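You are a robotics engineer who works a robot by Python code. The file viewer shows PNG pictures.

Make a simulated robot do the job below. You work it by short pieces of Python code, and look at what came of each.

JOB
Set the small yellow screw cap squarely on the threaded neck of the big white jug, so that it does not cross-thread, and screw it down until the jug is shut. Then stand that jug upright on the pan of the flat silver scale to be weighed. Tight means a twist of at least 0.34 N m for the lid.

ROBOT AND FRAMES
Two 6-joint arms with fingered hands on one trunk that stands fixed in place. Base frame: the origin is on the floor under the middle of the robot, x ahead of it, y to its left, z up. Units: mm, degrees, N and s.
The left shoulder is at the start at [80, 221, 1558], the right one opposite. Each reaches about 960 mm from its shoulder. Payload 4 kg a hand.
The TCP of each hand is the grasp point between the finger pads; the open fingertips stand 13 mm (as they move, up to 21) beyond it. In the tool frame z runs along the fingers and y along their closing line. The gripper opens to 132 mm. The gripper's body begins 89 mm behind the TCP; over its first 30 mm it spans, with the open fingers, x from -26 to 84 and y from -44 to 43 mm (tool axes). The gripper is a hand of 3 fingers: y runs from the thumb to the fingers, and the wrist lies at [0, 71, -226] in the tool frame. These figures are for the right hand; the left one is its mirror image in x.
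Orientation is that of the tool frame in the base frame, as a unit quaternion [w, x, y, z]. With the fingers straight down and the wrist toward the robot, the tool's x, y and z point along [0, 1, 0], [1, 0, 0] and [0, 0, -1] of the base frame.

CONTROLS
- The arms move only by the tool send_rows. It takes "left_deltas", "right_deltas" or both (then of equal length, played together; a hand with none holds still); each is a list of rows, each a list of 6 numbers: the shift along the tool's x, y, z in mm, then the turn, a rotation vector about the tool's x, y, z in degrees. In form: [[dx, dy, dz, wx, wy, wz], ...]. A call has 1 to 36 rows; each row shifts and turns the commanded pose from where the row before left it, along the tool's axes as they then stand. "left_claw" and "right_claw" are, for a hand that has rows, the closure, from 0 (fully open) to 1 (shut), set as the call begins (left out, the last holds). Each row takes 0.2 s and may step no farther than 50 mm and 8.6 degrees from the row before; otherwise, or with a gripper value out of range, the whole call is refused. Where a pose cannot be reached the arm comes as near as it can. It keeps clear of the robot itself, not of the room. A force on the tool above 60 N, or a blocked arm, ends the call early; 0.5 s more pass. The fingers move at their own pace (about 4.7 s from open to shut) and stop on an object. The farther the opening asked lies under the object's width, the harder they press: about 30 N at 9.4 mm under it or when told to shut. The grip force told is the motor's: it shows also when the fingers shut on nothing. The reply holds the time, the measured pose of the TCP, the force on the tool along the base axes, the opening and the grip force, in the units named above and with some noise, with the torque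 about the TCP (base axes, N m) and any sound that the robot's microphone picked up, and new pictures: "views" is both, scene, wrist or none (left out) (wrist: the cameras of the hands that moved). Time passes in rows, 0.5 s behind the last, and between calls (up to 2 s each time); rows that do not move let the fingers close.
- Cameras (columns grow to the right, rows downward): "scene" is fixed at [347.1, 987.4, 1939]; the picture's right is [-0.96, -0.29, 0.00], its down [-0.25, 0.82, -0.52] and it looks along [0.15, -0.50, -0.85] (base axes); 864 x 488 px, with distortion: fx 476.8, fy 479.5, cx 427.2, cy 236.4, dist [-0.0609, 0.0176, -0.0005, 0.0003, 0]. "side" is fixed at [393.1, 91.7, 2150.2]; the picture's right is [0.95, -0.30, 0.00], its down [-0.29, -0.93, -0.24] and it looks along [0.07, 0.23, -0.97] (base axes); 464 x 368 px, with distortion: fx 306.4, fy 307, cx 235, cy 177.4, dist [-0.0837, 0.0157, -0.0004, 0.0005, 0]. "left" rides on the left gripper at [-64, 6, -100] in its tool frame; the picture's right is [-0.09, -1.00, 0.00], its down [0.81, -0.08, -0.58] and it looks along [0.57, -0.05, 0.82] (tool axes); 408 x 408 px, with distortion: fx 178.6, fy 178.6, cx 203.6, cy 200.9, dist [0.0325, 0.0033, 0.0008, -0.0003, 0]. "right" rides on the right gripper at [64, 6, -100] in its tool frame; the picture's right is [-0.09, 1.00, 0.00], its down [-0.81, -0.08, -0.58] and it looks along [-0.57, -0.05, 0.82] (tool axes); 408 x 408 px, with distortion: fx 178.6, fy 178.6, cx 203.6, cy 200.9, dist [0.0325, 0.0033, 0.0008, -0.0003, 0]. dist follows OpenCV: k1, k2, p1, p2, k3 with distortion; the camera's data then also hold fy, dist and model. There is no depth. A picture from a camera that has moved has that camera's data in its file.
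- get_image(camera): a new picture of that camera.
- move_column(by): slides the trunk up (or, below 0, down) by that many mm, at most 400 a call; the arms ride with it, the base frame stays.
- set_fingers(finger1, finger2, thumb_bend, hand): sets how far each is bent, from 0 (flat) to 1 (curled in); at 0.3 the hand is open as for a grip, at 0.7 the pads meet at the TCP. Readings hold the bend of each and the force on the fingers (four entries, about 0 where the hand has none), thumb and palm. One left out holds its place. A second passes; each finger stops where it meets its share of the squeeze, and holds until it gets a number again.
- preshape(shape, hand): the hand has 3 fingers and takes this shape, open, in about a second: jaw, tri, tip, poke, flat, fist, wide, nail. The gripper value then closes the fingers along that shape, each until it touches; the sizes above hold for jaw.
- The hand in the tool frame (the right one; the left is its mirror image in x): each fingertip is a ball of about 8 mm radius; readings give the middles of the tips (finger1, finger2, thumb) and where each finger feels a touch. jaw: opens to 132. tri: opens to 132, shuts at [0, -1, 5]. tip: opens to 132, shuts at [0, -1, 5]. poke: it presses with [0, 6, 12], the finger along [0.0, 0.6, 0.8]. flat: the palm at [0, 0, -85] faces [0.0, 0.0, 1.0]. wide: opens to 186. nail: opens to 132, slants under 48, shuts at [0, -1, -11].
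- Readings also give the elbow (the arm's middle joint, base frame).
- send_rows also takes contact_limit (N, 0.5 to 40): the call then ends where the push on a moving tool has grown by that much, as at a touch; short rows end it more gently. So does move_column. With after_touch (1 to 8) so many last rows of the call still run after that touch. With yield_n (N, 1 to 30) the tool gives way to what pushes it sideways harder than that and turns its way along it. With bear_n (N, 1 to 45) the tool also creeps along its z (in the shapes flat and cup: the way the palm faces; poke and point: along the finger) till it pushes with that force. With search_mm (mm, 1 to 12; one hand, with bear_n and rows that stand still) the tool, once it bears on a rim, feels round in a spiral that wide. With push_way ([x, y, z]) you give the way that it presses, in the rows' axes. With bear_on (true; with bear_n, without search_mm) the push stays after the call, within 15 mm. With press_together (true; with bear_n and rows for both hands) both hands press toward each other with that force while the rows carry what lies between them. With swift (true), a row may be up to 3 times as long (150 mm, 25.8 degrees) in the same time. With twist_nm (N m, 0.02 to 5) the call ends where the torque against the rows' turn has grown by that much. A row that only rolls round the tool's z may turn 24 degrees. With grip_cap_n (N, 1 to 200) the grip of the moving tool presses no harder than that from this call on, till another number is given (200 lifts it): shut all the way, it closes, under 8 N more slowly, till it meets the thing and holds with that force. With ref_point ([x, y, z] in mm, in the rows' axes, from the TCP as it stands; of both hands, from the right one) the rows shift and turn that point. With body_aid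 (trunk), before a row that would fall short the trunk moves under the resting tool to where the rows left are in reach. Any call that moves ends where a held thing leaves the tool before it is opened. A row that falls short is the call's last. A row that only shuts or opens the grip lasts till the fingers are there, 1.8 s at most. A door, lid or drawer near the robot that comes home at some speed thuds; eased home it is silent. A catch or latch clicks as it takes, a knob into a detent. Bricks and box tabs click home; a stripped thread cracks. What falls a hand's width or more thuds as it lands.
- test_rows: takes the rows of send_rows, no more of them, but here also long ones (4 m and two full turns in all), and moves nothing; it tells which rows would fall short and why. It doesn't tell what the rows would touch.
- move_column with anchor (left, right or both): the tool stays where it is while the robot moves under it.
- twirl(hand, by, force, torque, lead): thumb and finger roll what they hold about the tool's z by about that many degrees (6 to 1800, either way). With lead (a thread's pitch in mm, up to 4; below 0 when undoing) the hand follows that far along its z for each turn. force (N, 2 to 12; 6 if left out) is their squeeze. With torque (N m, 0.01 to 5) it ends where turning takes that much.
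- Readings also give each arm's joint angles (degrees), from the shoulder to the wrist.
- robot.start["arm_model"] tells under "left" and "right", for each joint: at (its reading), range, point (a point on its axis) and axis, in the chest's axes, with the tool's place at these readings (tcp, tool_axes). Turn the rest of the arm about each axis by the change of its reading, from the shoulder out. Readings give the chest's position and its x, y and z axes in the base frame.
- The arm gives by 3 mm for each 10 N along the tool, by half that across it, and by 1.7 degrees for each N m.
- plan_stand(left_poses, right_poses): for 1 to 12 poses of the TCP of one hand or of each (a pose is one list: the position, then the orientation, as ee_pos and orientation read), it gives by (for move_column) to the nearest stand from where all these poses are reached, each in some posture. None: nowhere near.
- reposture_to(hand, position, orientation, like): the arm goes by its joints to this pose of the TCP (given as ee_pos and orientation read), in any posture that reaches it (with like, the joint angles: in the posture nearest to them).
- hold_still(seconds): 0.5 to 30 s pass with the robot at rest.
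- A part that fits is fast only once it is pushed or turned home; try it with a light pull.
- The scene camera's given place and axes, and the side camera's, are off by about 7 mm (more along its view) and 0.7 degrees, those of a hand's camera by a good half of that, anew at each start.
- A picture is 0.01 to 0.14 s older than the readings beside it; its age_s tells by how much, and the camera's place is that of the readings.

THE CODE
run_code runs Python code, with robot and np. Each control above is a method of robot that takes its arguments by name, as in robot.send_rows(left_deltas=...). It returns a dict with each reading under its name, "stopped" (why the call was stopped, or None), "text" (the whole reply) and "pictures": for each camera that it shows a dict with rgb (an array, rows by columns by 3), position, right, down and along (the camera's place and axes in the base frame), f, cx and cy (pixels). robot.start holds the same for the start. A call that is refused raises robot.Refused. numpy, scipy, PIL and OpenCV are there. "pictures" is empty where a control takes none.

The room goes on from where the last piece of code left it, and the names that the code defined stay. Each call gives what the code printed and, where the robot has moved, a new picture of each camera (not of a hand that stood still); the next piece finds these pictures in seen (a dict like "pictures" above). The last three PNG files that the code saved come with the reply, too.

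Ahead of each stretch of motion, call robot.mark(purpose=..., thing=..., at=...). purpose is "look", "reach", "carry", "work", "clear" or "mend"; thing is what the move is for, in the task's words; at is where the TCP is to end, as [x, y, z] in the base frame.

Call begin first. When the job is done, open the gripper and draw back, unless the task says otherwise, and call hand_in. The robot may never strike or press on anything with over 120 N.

Request:
begin()

```text
The code runs in /workdir/runs/start0.
t: 0.0
left_ee_pos: [599.1, 221.2, 941.8]
left_orientation: [0.0, 0.707, 0.707, 0.0]
left_ft_force: [0.2, 0.0, -0.2]
left_moment: [0.01, -0.01, 0.01]
left_opening: 131.8
left_finger_force: 0.1
left_shape: jaw
left_bend: [0.3, 0.3, 0.3]
left_finger forces: [0.1, 0.0, 0.1, 0.0, 0.1, 0.0]
left_fingertips: [[-11.9, 73.7, 5.2], [12.2, 74.4, 4.4], [0.5, -75.2, 4.4]]
left_joint angles: [0.0, 38.8, 0.0, 37.0, 0.0, -115.7, 0.0]
left_elbow: [345.7, 219.8, 1287.7]
right_ee_pos: [600.4, -221.4, 941.5]
right_orientation: [0.0, 0.707, 0.708, -0.001]
right_ft_force: [0.1, 0.0, -0.3]
right_moment: [0.0, 0.01, -0.02]
right_opening: 132.0
right_finger_force: 0.1
right_shape: jaw
right_bend: [0.3, 0.3, 0.3]
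right_finger forces: [0.1, 0.1, 0.0, 0.0, 0.0, 0.0]
right_fingertips: [[13.0, 74.4, 5.2], [-12.9, 73.8, 4.7], [-0.1, -74.8, 4.1]]
right_joint angles: [0.0, 38.8, 0.0, 37.3, 0.0, -115.9, 0.0]
right_elbow: [343.0, -219.8, 1290.4]
trunk travel left (down, up): [-811.0, 29.0]
chest position: [6.0, 0.1, 1557.4]
chest axes: [[1.0, 0.0, -0.0036], [0.0, 1.0, 0.0], [0.0036, 0.0, 1.0]]
at 0 s; pictures: scene, right, left, side
```

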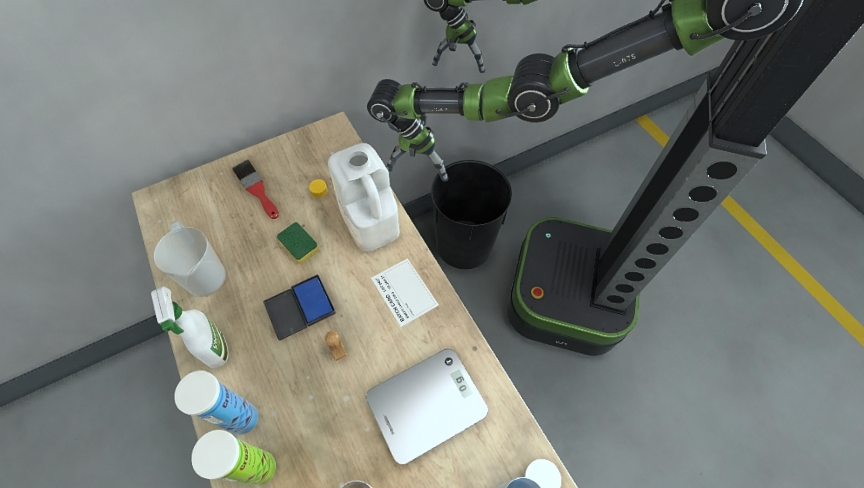

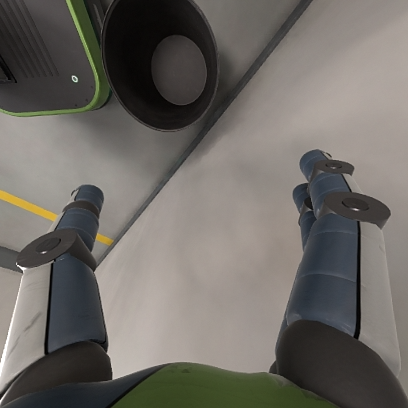

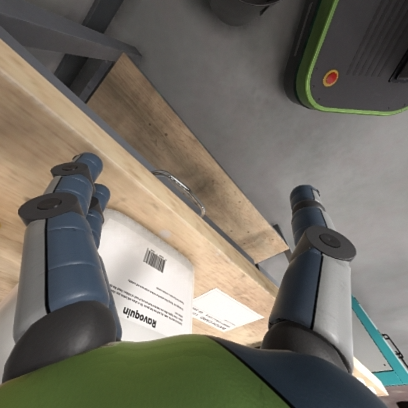

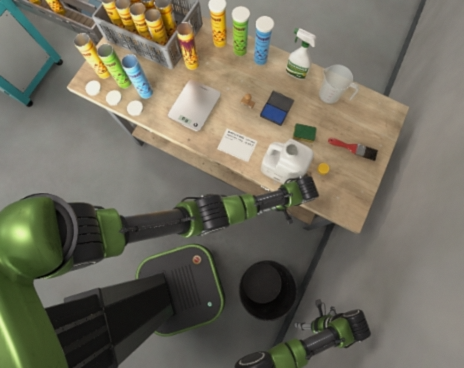

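```python
import numpy as np, cv2, json
from PIL import Image
S=robot.start
print([k for k in S.keys()])
for c,p in S['pictures'].items():
    print(c,{k:(v if k!='rgb' else v.shape) for k,v in p.items()})
print(json.dumps(S['arm_model'],default=lambda o:np.array(o).tolist()))
def crop(p,box,s,name):
    im=Image.fromarray(np.asarray(p['rgb']).astype(np.uint8)).crop(box)
    im=im.resize((im.width*s,im.height*s),Image.BICUBIC); im.save(name)
P=S['pictures']
crop(P['scene'],(290,120,450,270),6,'a.png')
crop(P['side'],(240,115,360,215),8,'b.png')
crop(P['scene'],(0,0,864,488),2,'c.png')
```

```text
['stopped', 'text', 't', 'left_ee_pos', 'left_orientation', 'left_ft_force', 'left_moment', 'left_opening', 'left_finger_force', 'left_shape', 'left_bend', 'left_finger forces', 'left_fingertips', 'left_joint angles', 'left_elbow', 'right_ee_pos', 'right_orientation', 'right_ft_force', 'right_moment', 'right_opening', 'right_finger_force', 'right_shape', 'right_bend', 'right_finger forces', 'right_fingertips', 'right_joint angles', 'right_elbow', 'trunk travel left (down, up)', 'chest position', 'chest axes', 'pictures', 'arm_model']
scene {'position': array([ 347.1,  987.4, 1939. ]), 'right': array([-0.958 , -0.2867,  0.    ]), 'down': array([-0.2451,  0.8192, -0.5186]), 'along': array([ 0.1487, -0.4968, -0.855 ]), 'f': 476.8, 'cx': 427.2, 'cy': 236.4, 'fy': 479.5, 'dist': array([-0.0609,  0.0176, -0.0005,  0.0003,  0.    ]), 'model': 'radial', 'age_s': 0.08, 'rgb': (488, 864, 3)}
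right {'position': array([ 606.6, -154.9, 1041.5]), 'right': array([ 0.9957, -0.0928, -0.0029]), 'down': array([-0.0742, -0.8145,  0.5754]), 'along': array([-0.0557, -0.5728, -0.8178]), 'f': 178.6, 'cx': 203.6, 'cy': 200.9, 'fy': 178.6, 'dist': array([ 0.0325,  0.0033,  0.0008, -0.0003,  0.    ]), 'model': 'radial', 'age_s': 0.074, 'rgb': (408, 408, 3)}
left {'position': array([ 606.2,  156.9, 1040.9]), 'right': array([-9.957e-01, -9.290e-02,  7.000e-04]), 'down': array([-0.0755,  0.8137,  0.5763]), 'along': array([-0.0541,  0.5737, -0.8172]), 'f': 178.6, 'cx': 203.6, 'cy': 200.9, 'fy': 178.6, 'dist': array([ 0.0325,  0.0033,  0.0008, -0.0003,  0.    ]), 'model': 'radial', 'age_s': 0.076, 'rgb': (408, 408, 3)}
side {'position': array([ 393.1,   91.7, 2150.2]), 'right': array([ 0.9531, -0.3025,  0.    ]), 'down': array([-0.2938, -0.9256, -0.2384]), 'along': array([ 0.0721,  0.2273, -0.9712]), 'f': 306.4, 'cx': 235.0, 'cy': 177.4, 'fy': 307.0, 'dist': array([-0.0837,  0.0157, -0.0004,  0.0005,  0.    ]), 'model': 'radial', 'age_s': 0.088, 'rgb': (368, 464, 3)}
{"left": {"at": [0.0, 38.85, 0.0, 37.02, 0.0, -115.73, 0.0], "range": [[-107.0, 107.0], [-66.0, 124.0], [0.0, 0.0], [2.0, 147.0], [-164.0, 164.0], [-115.0, 115.0], [-172.0, 172.0]], "point": [[74.0, 220.8, 104.0], [74.4, 220.8, 0.4], [145.3, 220.8, -86.9], [340.1, 220.8, -266.9], [437.2, 220.8, -330.0], [663.0, 220.8, -386.0], [618.3, 220.8, -439.9]], "axis": [[-0.0036, 0.0, 1.0], [0.0, -1.0, 0.0], [0.0, 0.0, 0.0], [0.0, -1.0, 0.0], [-0.9706, 0.0, 0.2407], [0.0, -1.0, 0.0], [0.6382, 0.0, 0.7698]], "slides": [false, false, false, false, false, false, false], "tcp": [593.6, 220.8, -612.0], "tool_axes": [[0.0, 1.0, 0.0], [1.0, 0.0, 0.0059], [0.0059, 0.0, -1.0]]}, "right": {"at": [0.0, 38.75, 0.0, 37.33, -0.01, -115.95,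 0.0], "range": [[-107.0, 107.0], [-66.0, 124.0], [0.0, 0.0], [2.0, 147.0], [-164.0, 164.0], [-115.0, 115.0], [-172.0, 172.0]], "point": [[74.0, -220.9, 104.0], [74.4, -220.9, 0.4], [145.1, -220.9, -87.1], [339.7, -220.9, -267.3], [437.0, -220.9, -330.1], [663.0, -220.9, -385.3], [618.3, -220.9, -439.2]], "axis": [[0.0036, 0.0, -1.0], [0.0, -1.0, 0.0], [0.0, 0.0, 0.0], [0.0, -1.0, 0.0], [0.9715, 0.0, -0.237], [0.0, -1.0, 0.0001], [-0.6382, -0.0001, -0.7699]], "slides": [false, false, false, false, false, false, false], "tcp": [593.6, -220.9, -611.3], "tool_axes": [[0.0, 1.0, -0.0001], [1.0, 0.0, 0.006], [0.006, -0.0001, -1.0]]}}
at 0 s; pictures: a.png, b.png, c.png
```

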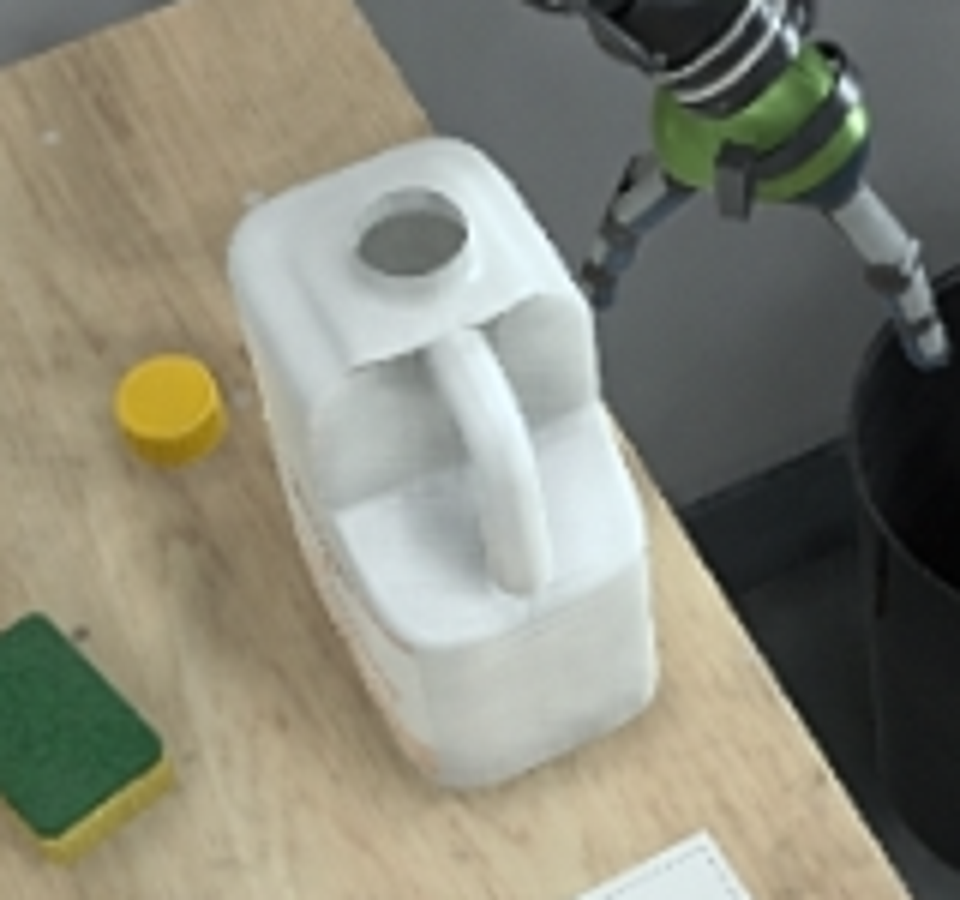

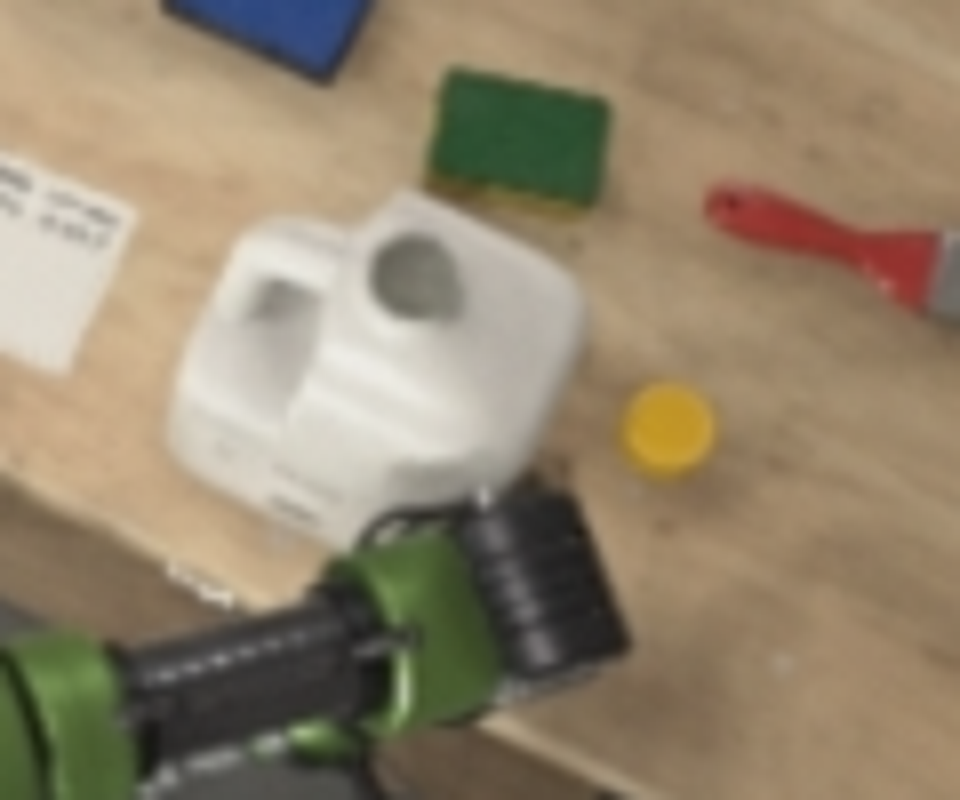

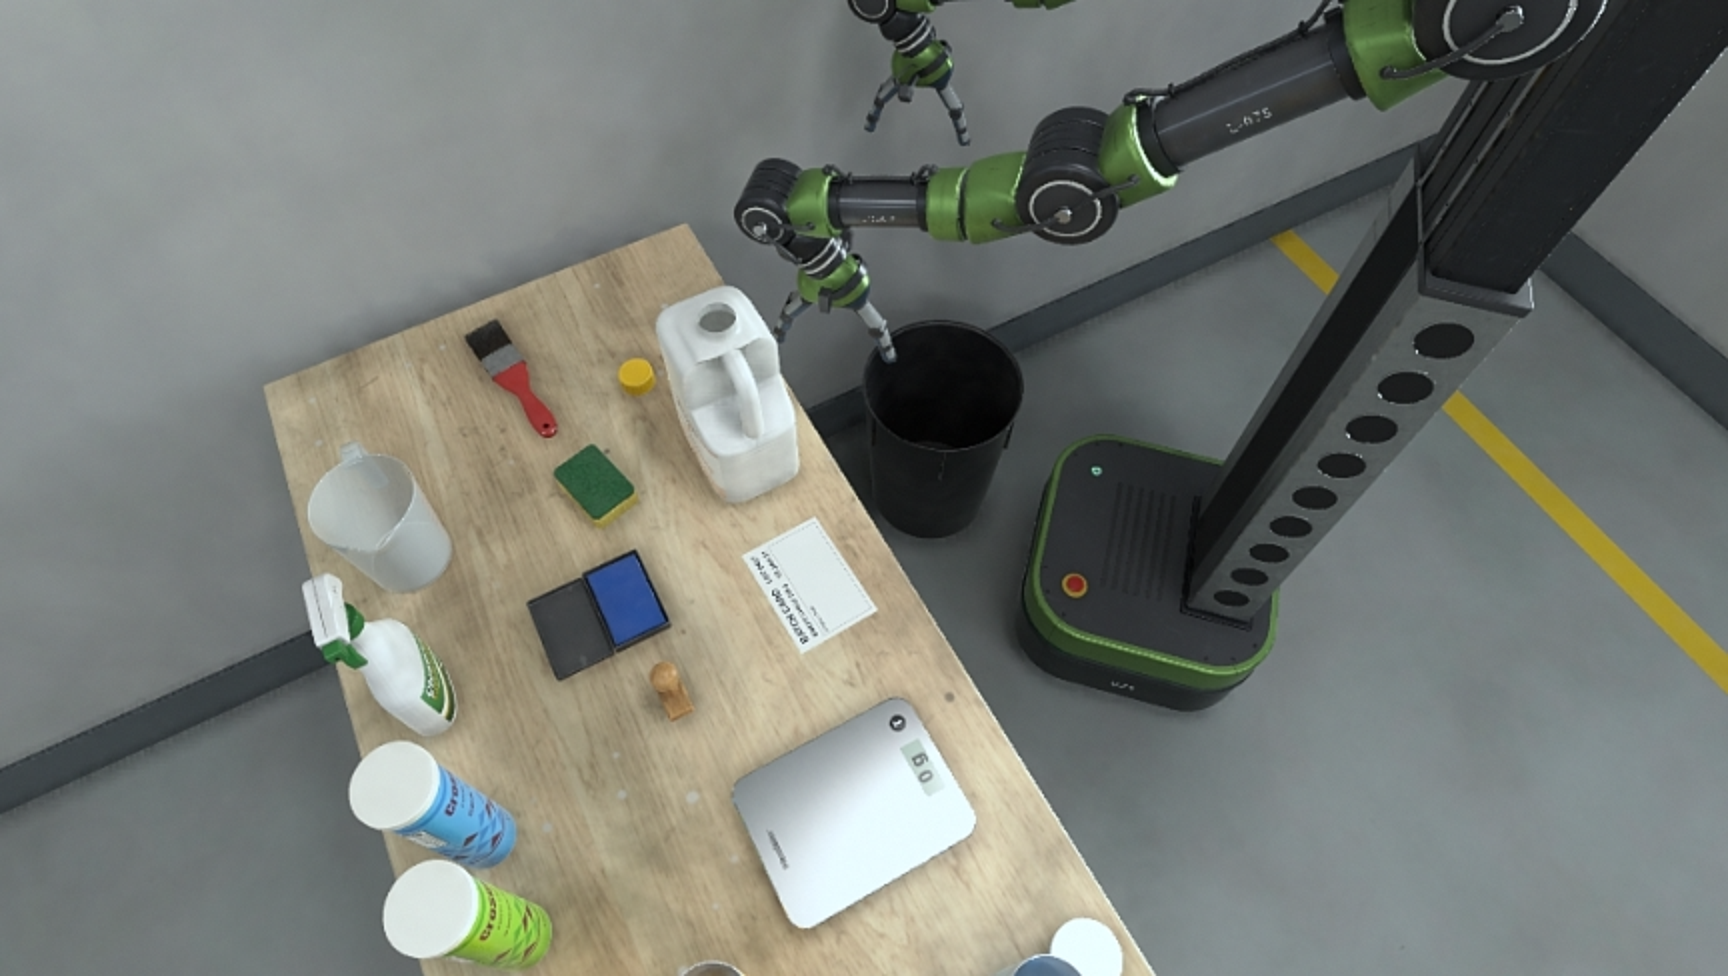

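```python
def avg(cam,n=6):
    ps=[]
    for i in range(n):
        r=robot.get_image(camera=cam)
        p=r['pictures'][cam] if 'pictures' in r else r
        ps.append(p)
    q=dict(ps[-1]); q['rgb']=np.mean([np.asarray(p['rgb'],float) for p in ps],0)
    for k in ['position','right','down','along']:
        q[k]=np.mean([p[k] for p in ps],0)
    return q
def Kmat(p): return np.array([[p['f'],0,p['cx']],[0,p['fy'],p['cy']],[0,0,1.]])
def Rm(p): return np.array([p['right'],p['down'],p['along']])
def ray(p,uv):
    n=cv2.undistortPointsIter(np.array([[uv]],float),Kmat(p),np.array(p['dist'],float),None,None,(cv2.TERM_CRITERIA_COUNT|cv2.TERM_CRITERIA_EPS,100,1e-10))[0,0]
    d=Rm(p).T@np.array([n[0],n[1],1.]); return np.array(p['position'],float),d/np.linalg.norm(d)
def proj(p,X):
    X=np.atleast_2d(np.array(X,float)); c=(X-p['position'])@Rm(p).T
    return cv2.projectPoints(c,np.zeros(3),np.zeros(3),Kmat(p),np.array(p['dist'],float))[0][:,0]
def onz(p,uv,z):
    o,d=ray(p,uv); return o+d*(z-o[2])/d[2]
def tri(*obs):
    A=np.zeros((3,3));b=np.zeros(3);L=[]
    for p,uv in obs:
        o,d=ray(p,uv);M=np.eye(3)-np.outer(d,d);A+=M;b+=M@o;L.append((o,M))
    X=np.linalg.solve(A,b);return X.round(1),[round(float(np.linalg.norm(M@(X-o))),1) for o,M in L]
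A0={c:avg(c) for c in ['scene','side','left']}
def cropg(p,box,s,name,pts=None,lines=None,grid=10,gain=None):
    a=np.asarray(p['rgb'],float)
    if gain: a=(a-gain[0])*255/(gain[1]-gain[0])
    im=Image.fromarray(np.clip(a,0,255).astype(np.uint8)).crop(box)
    im=np.array(im.resize((im.width*s,im.height*s),Image.LANCZOS))
    f=lambda u,v:(int(round((u-box[0]+.5)*s-.5)),int(round((v-box[1]+.5)*s-.5)))
    if grid:
        for u in range(-(-box[0]//grid)*grid,box[2],grid):
            x=f(u,0)[0]; cv2.line(im,(x,0),(x,8),(255,0,0),1); cv2.putText(im,str(u),(x-12,20),0,.38,(255,0,0),1)
            for v in range(-(-box[1]//grid)*grid,box[3],grid):
                cv2.circle(im,f(u,v),1,(255,0,0),-1)
        for v in range(-(-box[1]//grid)*grid,box[3],grid):
            y=f(0,v)[1]; cv2.line(im,(0,y),(8,y),(255,0,0),1); cv2.putText(im,str(v),(10,y+4),0,.38,(255,0,0),1)
    if pts is not None:
        for q in proj(p,pts): cv2.circle(im,f(*q),2,(255,0,255),-1)
    if lines is not None:
        for L in lines:
            q=np.array([f(*x) for x in proj(p,L)],np.int32); cv2.polylines(im,[q],False,(0,0,255),1,cv2.LINE_AA)
    Image.fromarray(im).save(name)
cropg(A0['scene'],(295,105,425,260),7,'a.png')
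cropg(A0['side'],(150,60,420,250),5,'b.png')
cropg(A0['left'],(0,150,300,408),4,'c.png',grid=20)
```

```text
at 0 s; pictures: a.png, b.png, c.png
```

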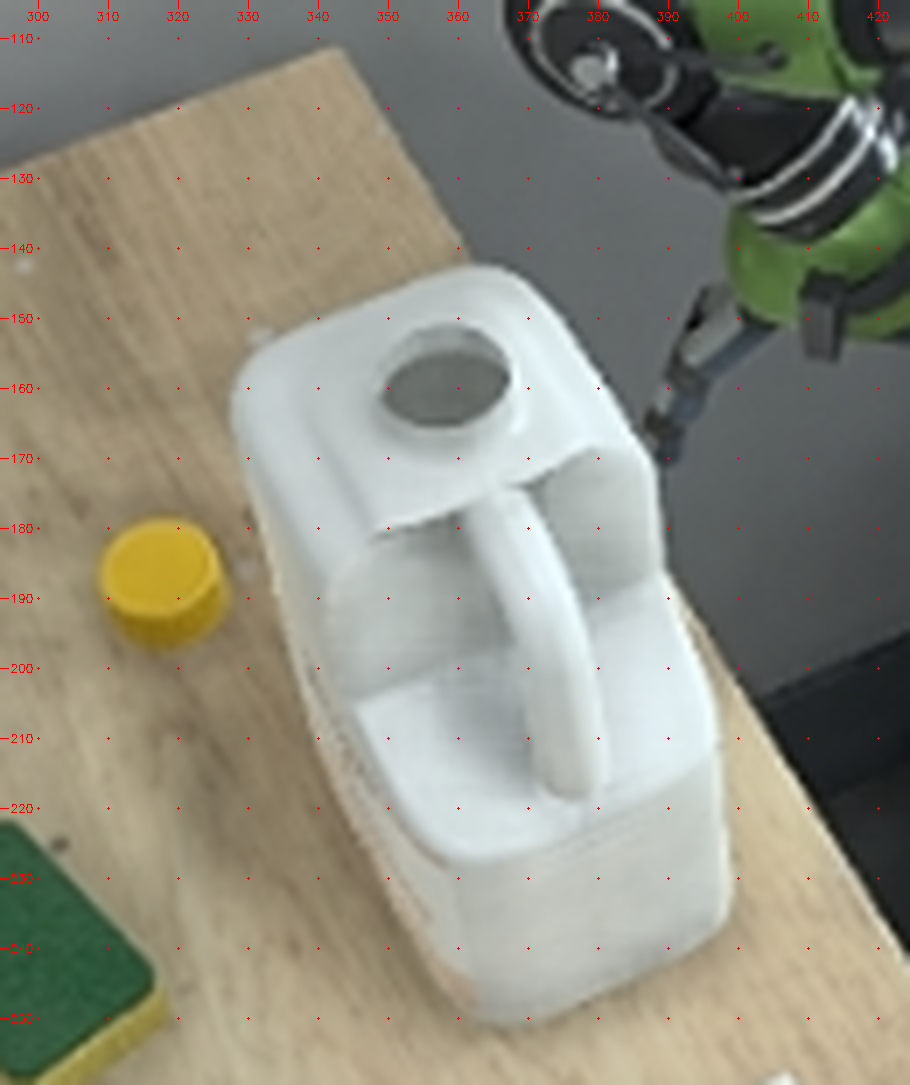

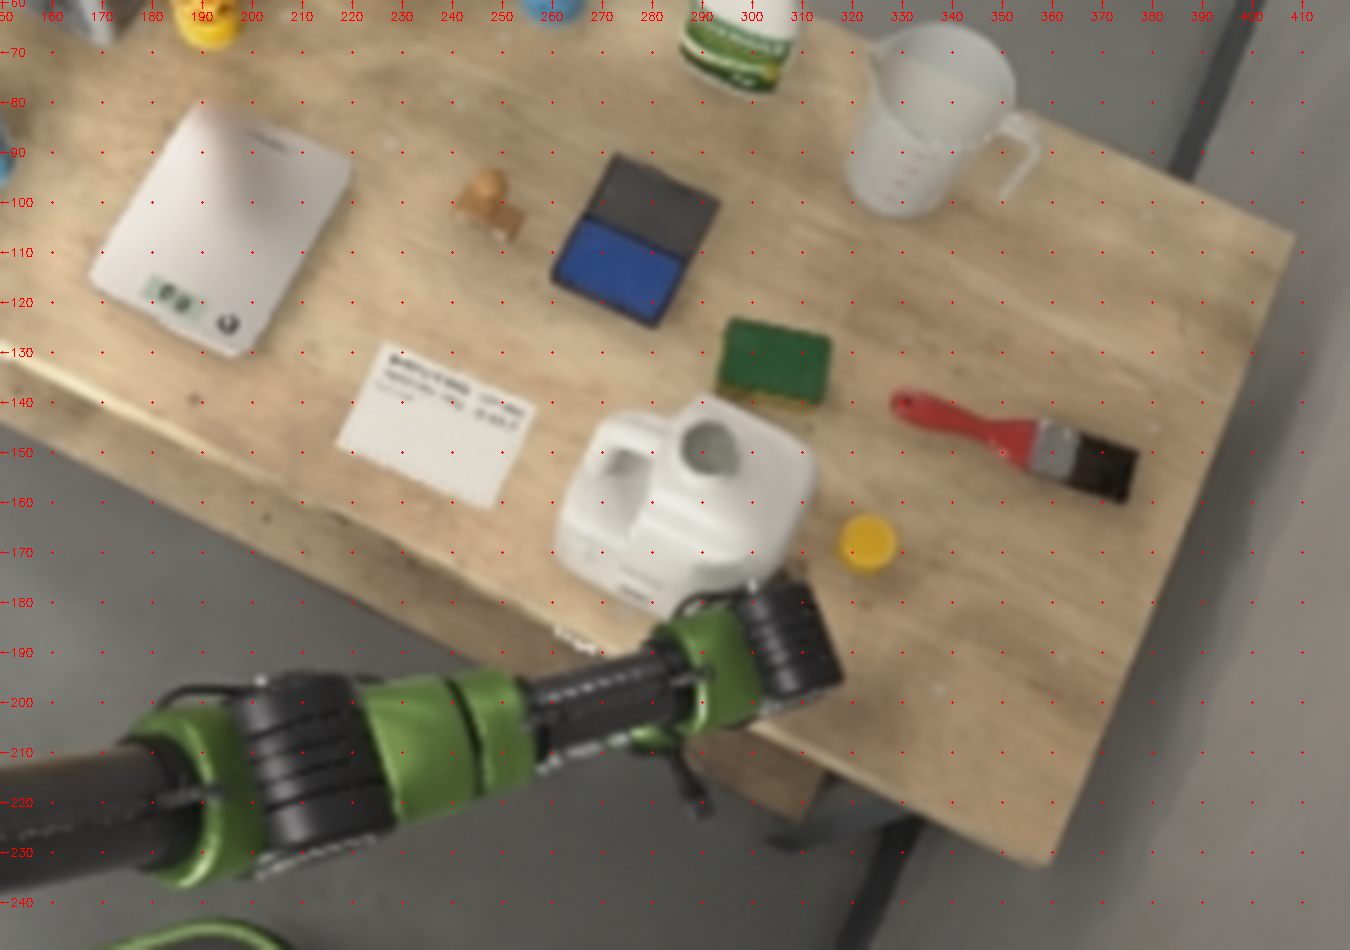

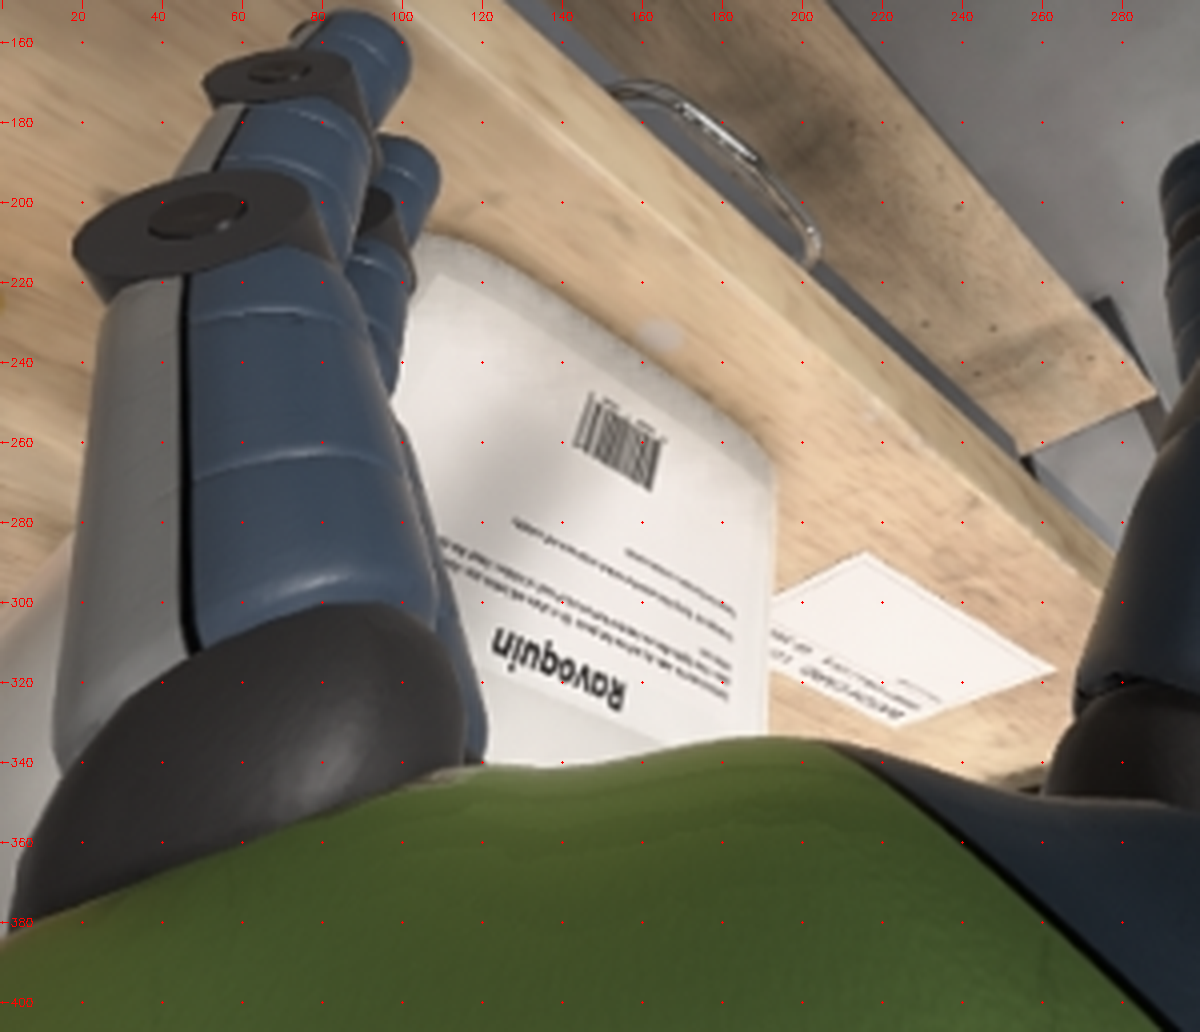

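```python
sc,sd,lf=A0['scene'],A0['side'],A0['left']
pts={'tab1':((343,111.3),(358.5,233)),'tab2':((132,193),(409,107)),
'card_a':((406.8,258.5),(248,161.3),(216,287.3)),'card_b':((438.3,304),(216.7,148.3),(263.5,317)),'card_c':((401.3,326),(226.5,128),(223.5,331.3)),'card_d':((371.3,277.5),(257,140.7)),
'cap':((317.5,185.7),(323.3,167.8)),'neck':((358.2,158),(292.2,149.2)),'btn':((448.5,361),(195.3,124.3)),
'hole':((273.7,214.5),(331.7,140.3)),'ink':((318,275),(280.7,125))}
for k,v in pts.items():
    print(k,tri(*zip([sc,sd],v)), tri(*zip([sc,sd,lf],v)) if len(v)>2 else '')
cropg(sc,(350,240,510,480),5,'a.png')
cropg(sd,(0,0,464,368),3,'b.png',grid=20)
cropg(sc,(360,0,520,190),6,'c.png')
```

```text
tab1 (array([911.2,   7.8, 872.4]), [3.9, 3.9]) 
tab2 (array([1375.7,  469.3,  868.7]), [2.4, 2.4]) 
card_a (array([564.3, 443.3, 868.6]), [0.1, 0.1]) (array([561.5, 444.3, 876.7]), [3.1, 3.5, 3.5])
card_b (array([451.9, 541.1, 871. ]), [0.8, 0.8]) (array([451.1, 541.4, 876.7]), [2.2, 2.3, 1.7])
card_c (array([520.8, 619.7, 870.8]), [0.2, 0.2]) (array([519.6, 619.7, 876.2]), [1.9, 2.2, 1.7])
card_d (array([631.9, 521. , 871. ]), [0.3, 0.3]) 
cap (array([861.7, 311.9, 894.5]), [2.2, 2.2]) 
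neck (array([ 692. ,  367.1, 1128.8]), [0.1, 0.1]) 
btn (array([391.7, 672.8, 885.8]), [0.2, 0.2]) 
hole (array([950. , 421.8, 874.3]), [0.3, 0.3]) 
ink (array([757. , 557. , 880.5]), [2.0, 2.0])
at 0 s; pictures: a.png, b.png, c.png
```

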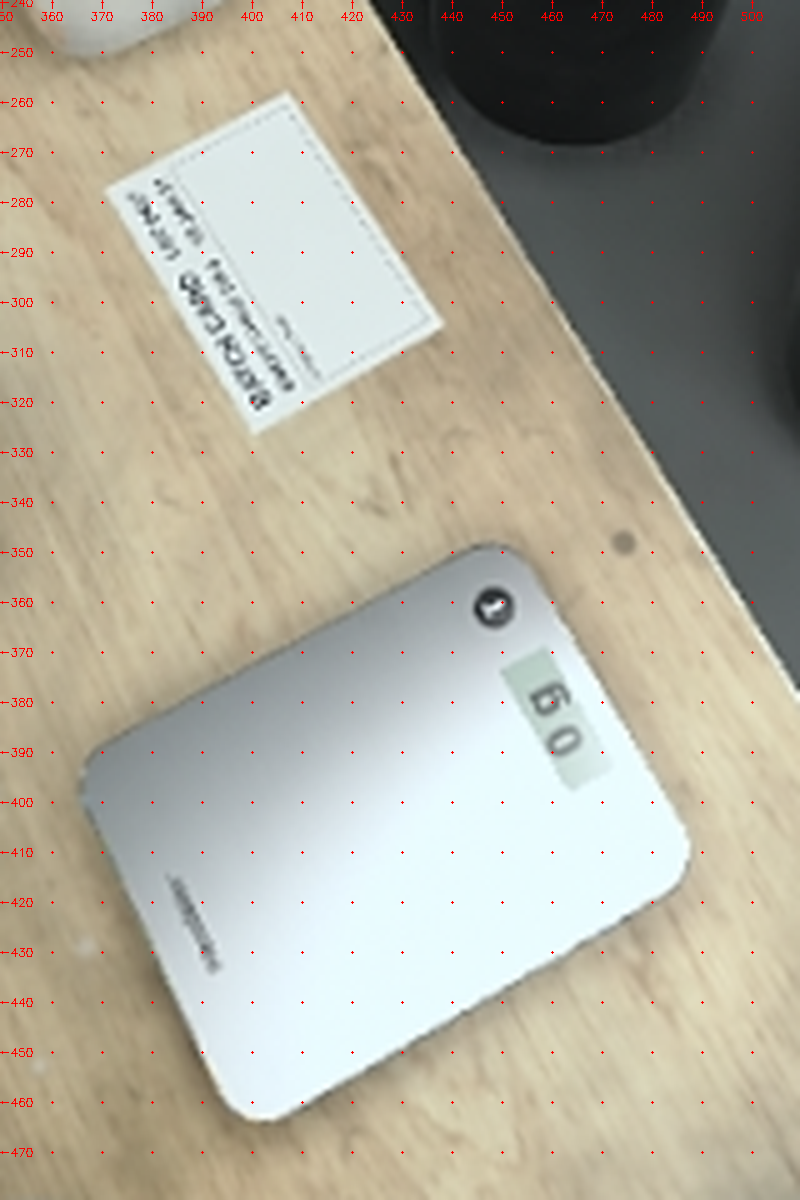

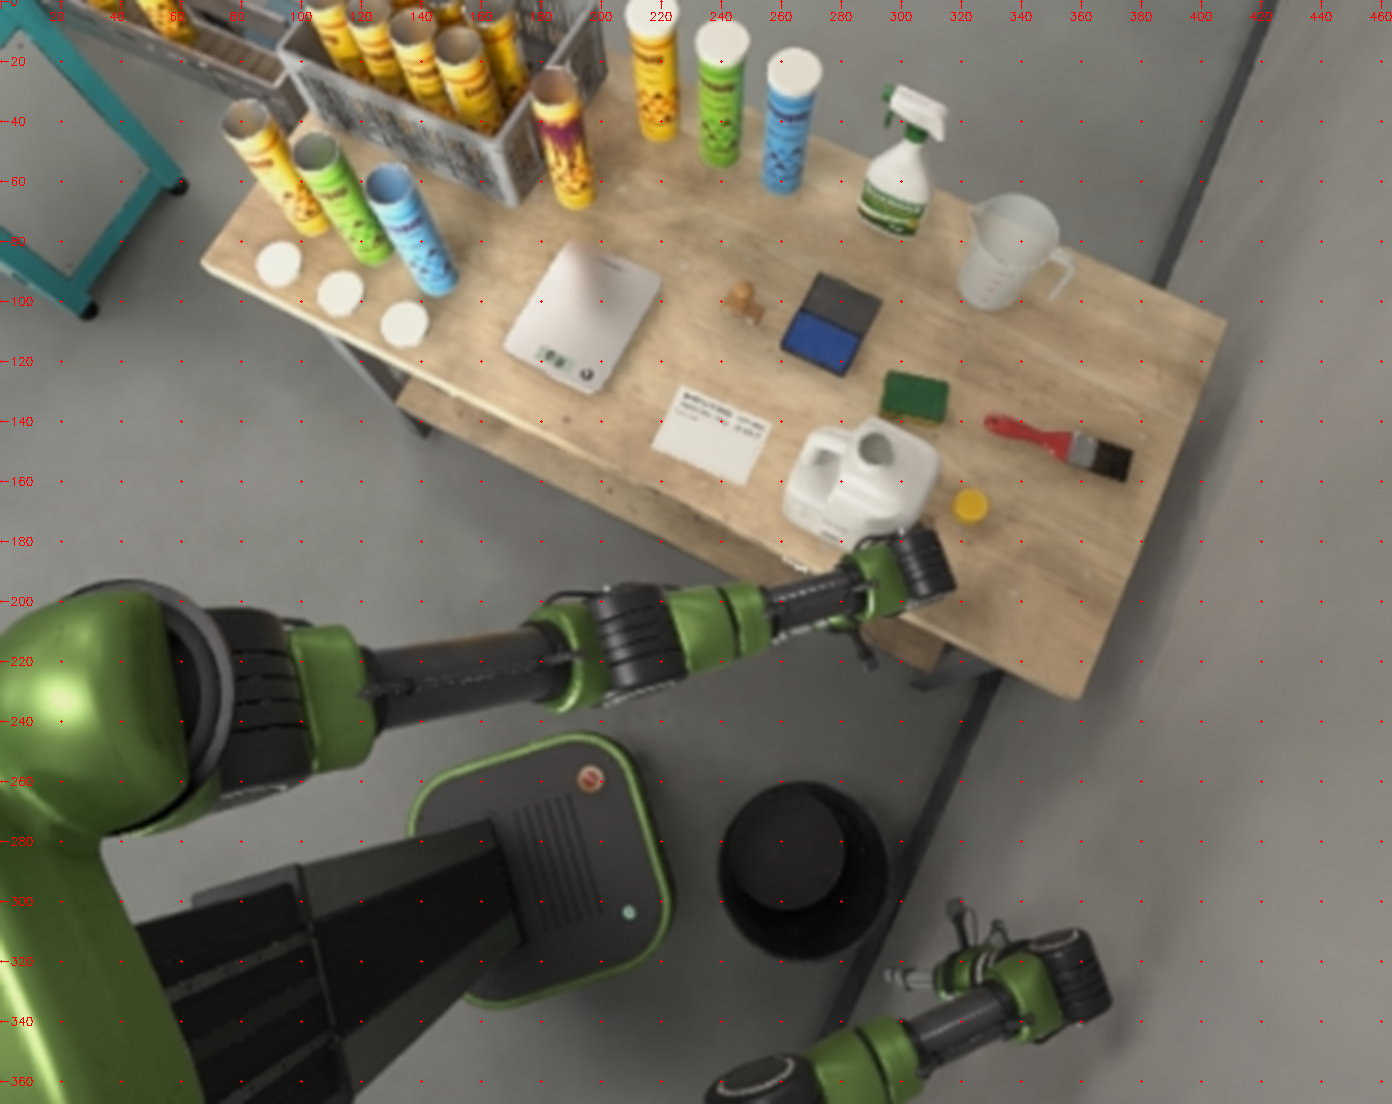

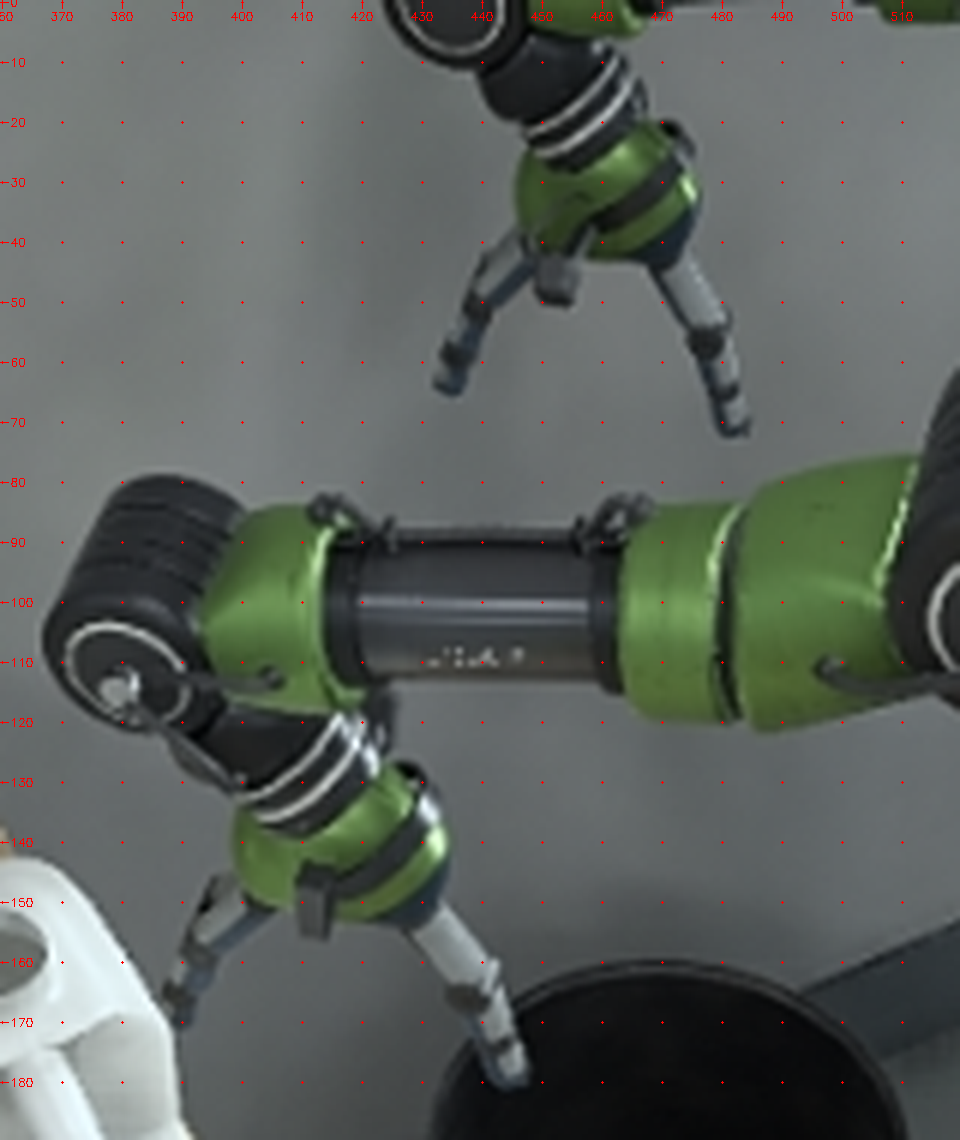

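```python
from scipy.spatial.transform import Rotation as Ro, Slerp
from scipy.optimize import least_squares
def q2R(q): return Ro.from_quat([q[1],q[2],q[3],q[0]]).as_matrix()
def R2q(R):
    x,y,z,w=Ro.from_matrix(R).as_quat(); return [float(w),float(x),float(y),float(z)]
def pose(r,h): return np.array(r[h+'_ee_pos'],float),q2R(r[h+'_orientation'])
AM=S['arm_model']; CH=np.array(S['chest position']); CA=np.array(S['chest axes']).T
def rot(a,t):
    K=np.array([[0,-a[2],a[1]],[a[2],0,-a[0]],[-a[1],a[0],0]]); return np.eye(3)+np.sin(t)*K+(1-np.cos(t))*K@K
def fk(h,q,cz=CH[2]):
    m=AM[h];R=np.eye(3);t=np.zeros(3);Ps=[];Ax=[]
    for i in range(7):
        a=np.array(m['axis'][i],float);p=np.array(m['point'][i],float)
        Ps.append(R@p+t);Ax.append(R@a)
        if np.linalg.norm(a)<.5: continue
        Q=rot(a/np.linalg.norm(a),np.radians(q[i]-m['at'][i]))
        t=t+R@(p-Q@p);R=R@Q
    c=np.array([CH[0],CH[1],cz])
    return CA@(R@np.array(m['tcp'])+t)+c, CA@R@np.array(m['tool_axes']).T,np.array(Ps)@CA.T+c,np.array(Ax)@CA.T
for h in ['left','right']:
    p,R,Ps,Ax=fk(h,S[h+'_joint angles']);print(p.round(1),R.round(3),Ps.round(0))
    p,R=pose(S,h);T=p+np.array(S[h+'_fingertips'])@R.T
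    print('tips',T.round(1),'scene',proj(sc,T).round(1),'side',proj(sd,T).round(1))
    print('wrist/elbow',proj(sc,Ps[[3,5]]).round(1),proj(sd,Ps[[3,5]]).round(1))
p,R=pose(S,'left');print('left cam tips',proj(lf,p+np.array([[-12,74,5],[12,74,5],[0,-75,4]])@R.T))
print('wall',[onz(sd,uv,0).round(0) for uv in [(272,342),(313,245),(385,90),(416,2)]],[onz(sc,uv,0).round(0) for uv in [(510,177),(640,116),(0,407)]])
cropg(lf,(0,0,408,408),3,'a.png',grid=20,pts=p+np.array([[-12,74,5],[12,74,5],[0,-75,4]])@R.T)
cropg(sd,(250,125,340,205),12,'b.png',gain=(100,240))
cropg(sc,(315,130,415,260),9,'c.png',gain=(130,240))
```

```text
[596.9 220.9 942.7] [[ 0.     1.     0.002]
 [ 1.     0.     0.   ]
 [ 0.     0.002 -1.   ]] [[  80.  221. 1661.]
 [  80.  221. 1558.]
 [ 151.  221. 1470.]
 [ 345.  221. 1289.]
 [ 442.  221. 1225.]
 [ 667.  221. 1168.]
 [ 622.  221. 1115.]]
tips [[672.8 209.3 936.6]
 [673.5 233.4 937.4]
 [523.9 221.7 937.4]] scene [[394.4 163.2]
 [391.3 169.7]
 [446.1 179.1]] side [[292.6 201.9]
 [290.7 196.2]
 [256.5 210.2]]
wrist/elbow [[539.3  88.9]
 [389.3 101.8]] [[204.9 212.9]
 [302.6 187.7]]
[ 598.  -220.8  944.2] [[ 0.     1.     0.004]
 [ 1.    -0.     0.   ]
 [ 0.     0.004 -1.   ]] [[  80. -221. 1661.]
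 [  80. -221. 1558.]
 [ 151. -221. 1470.]
 [ 345. -221. 1289.]
 [ 442. -221. 1226.]
 [ 668. -221. 1170.]
 [ 623. -221. 1116.]]
tips [[ 674.8 -208.3  936.2]
 [ 674.2 -234.2  936.7]
 [ 525.6 -221.6  937.5]] scene [[436.3  65.1]
 [438.8  59.8]
 [483.2  71.2]] side [[330.1 305.9]
 [332.4 312.7]
 [294.4 322.7]]
wrist/elbow [[568.  -28.6]
 [441.3  -6.1]] [[254.  375.2]
 [352.6 323.4]]
left cam tips [[ 87.1601113  164.37357719]
 [ 97.09890793 196.67950067]
 [312.51804985 199.66100153]]
wall [array([ 448., -531.,    0.]), array([921., -26.,   0.]), array([1912.,  916.,    0.]), array([2585., 1643.,    0.])] [array([ 377., -603.,    0.]), array([ -250., -1253.,     0.]), array([2115., 1131.,   -0.])]
at 0 s; pictures: a.png, b.png, c.png
```

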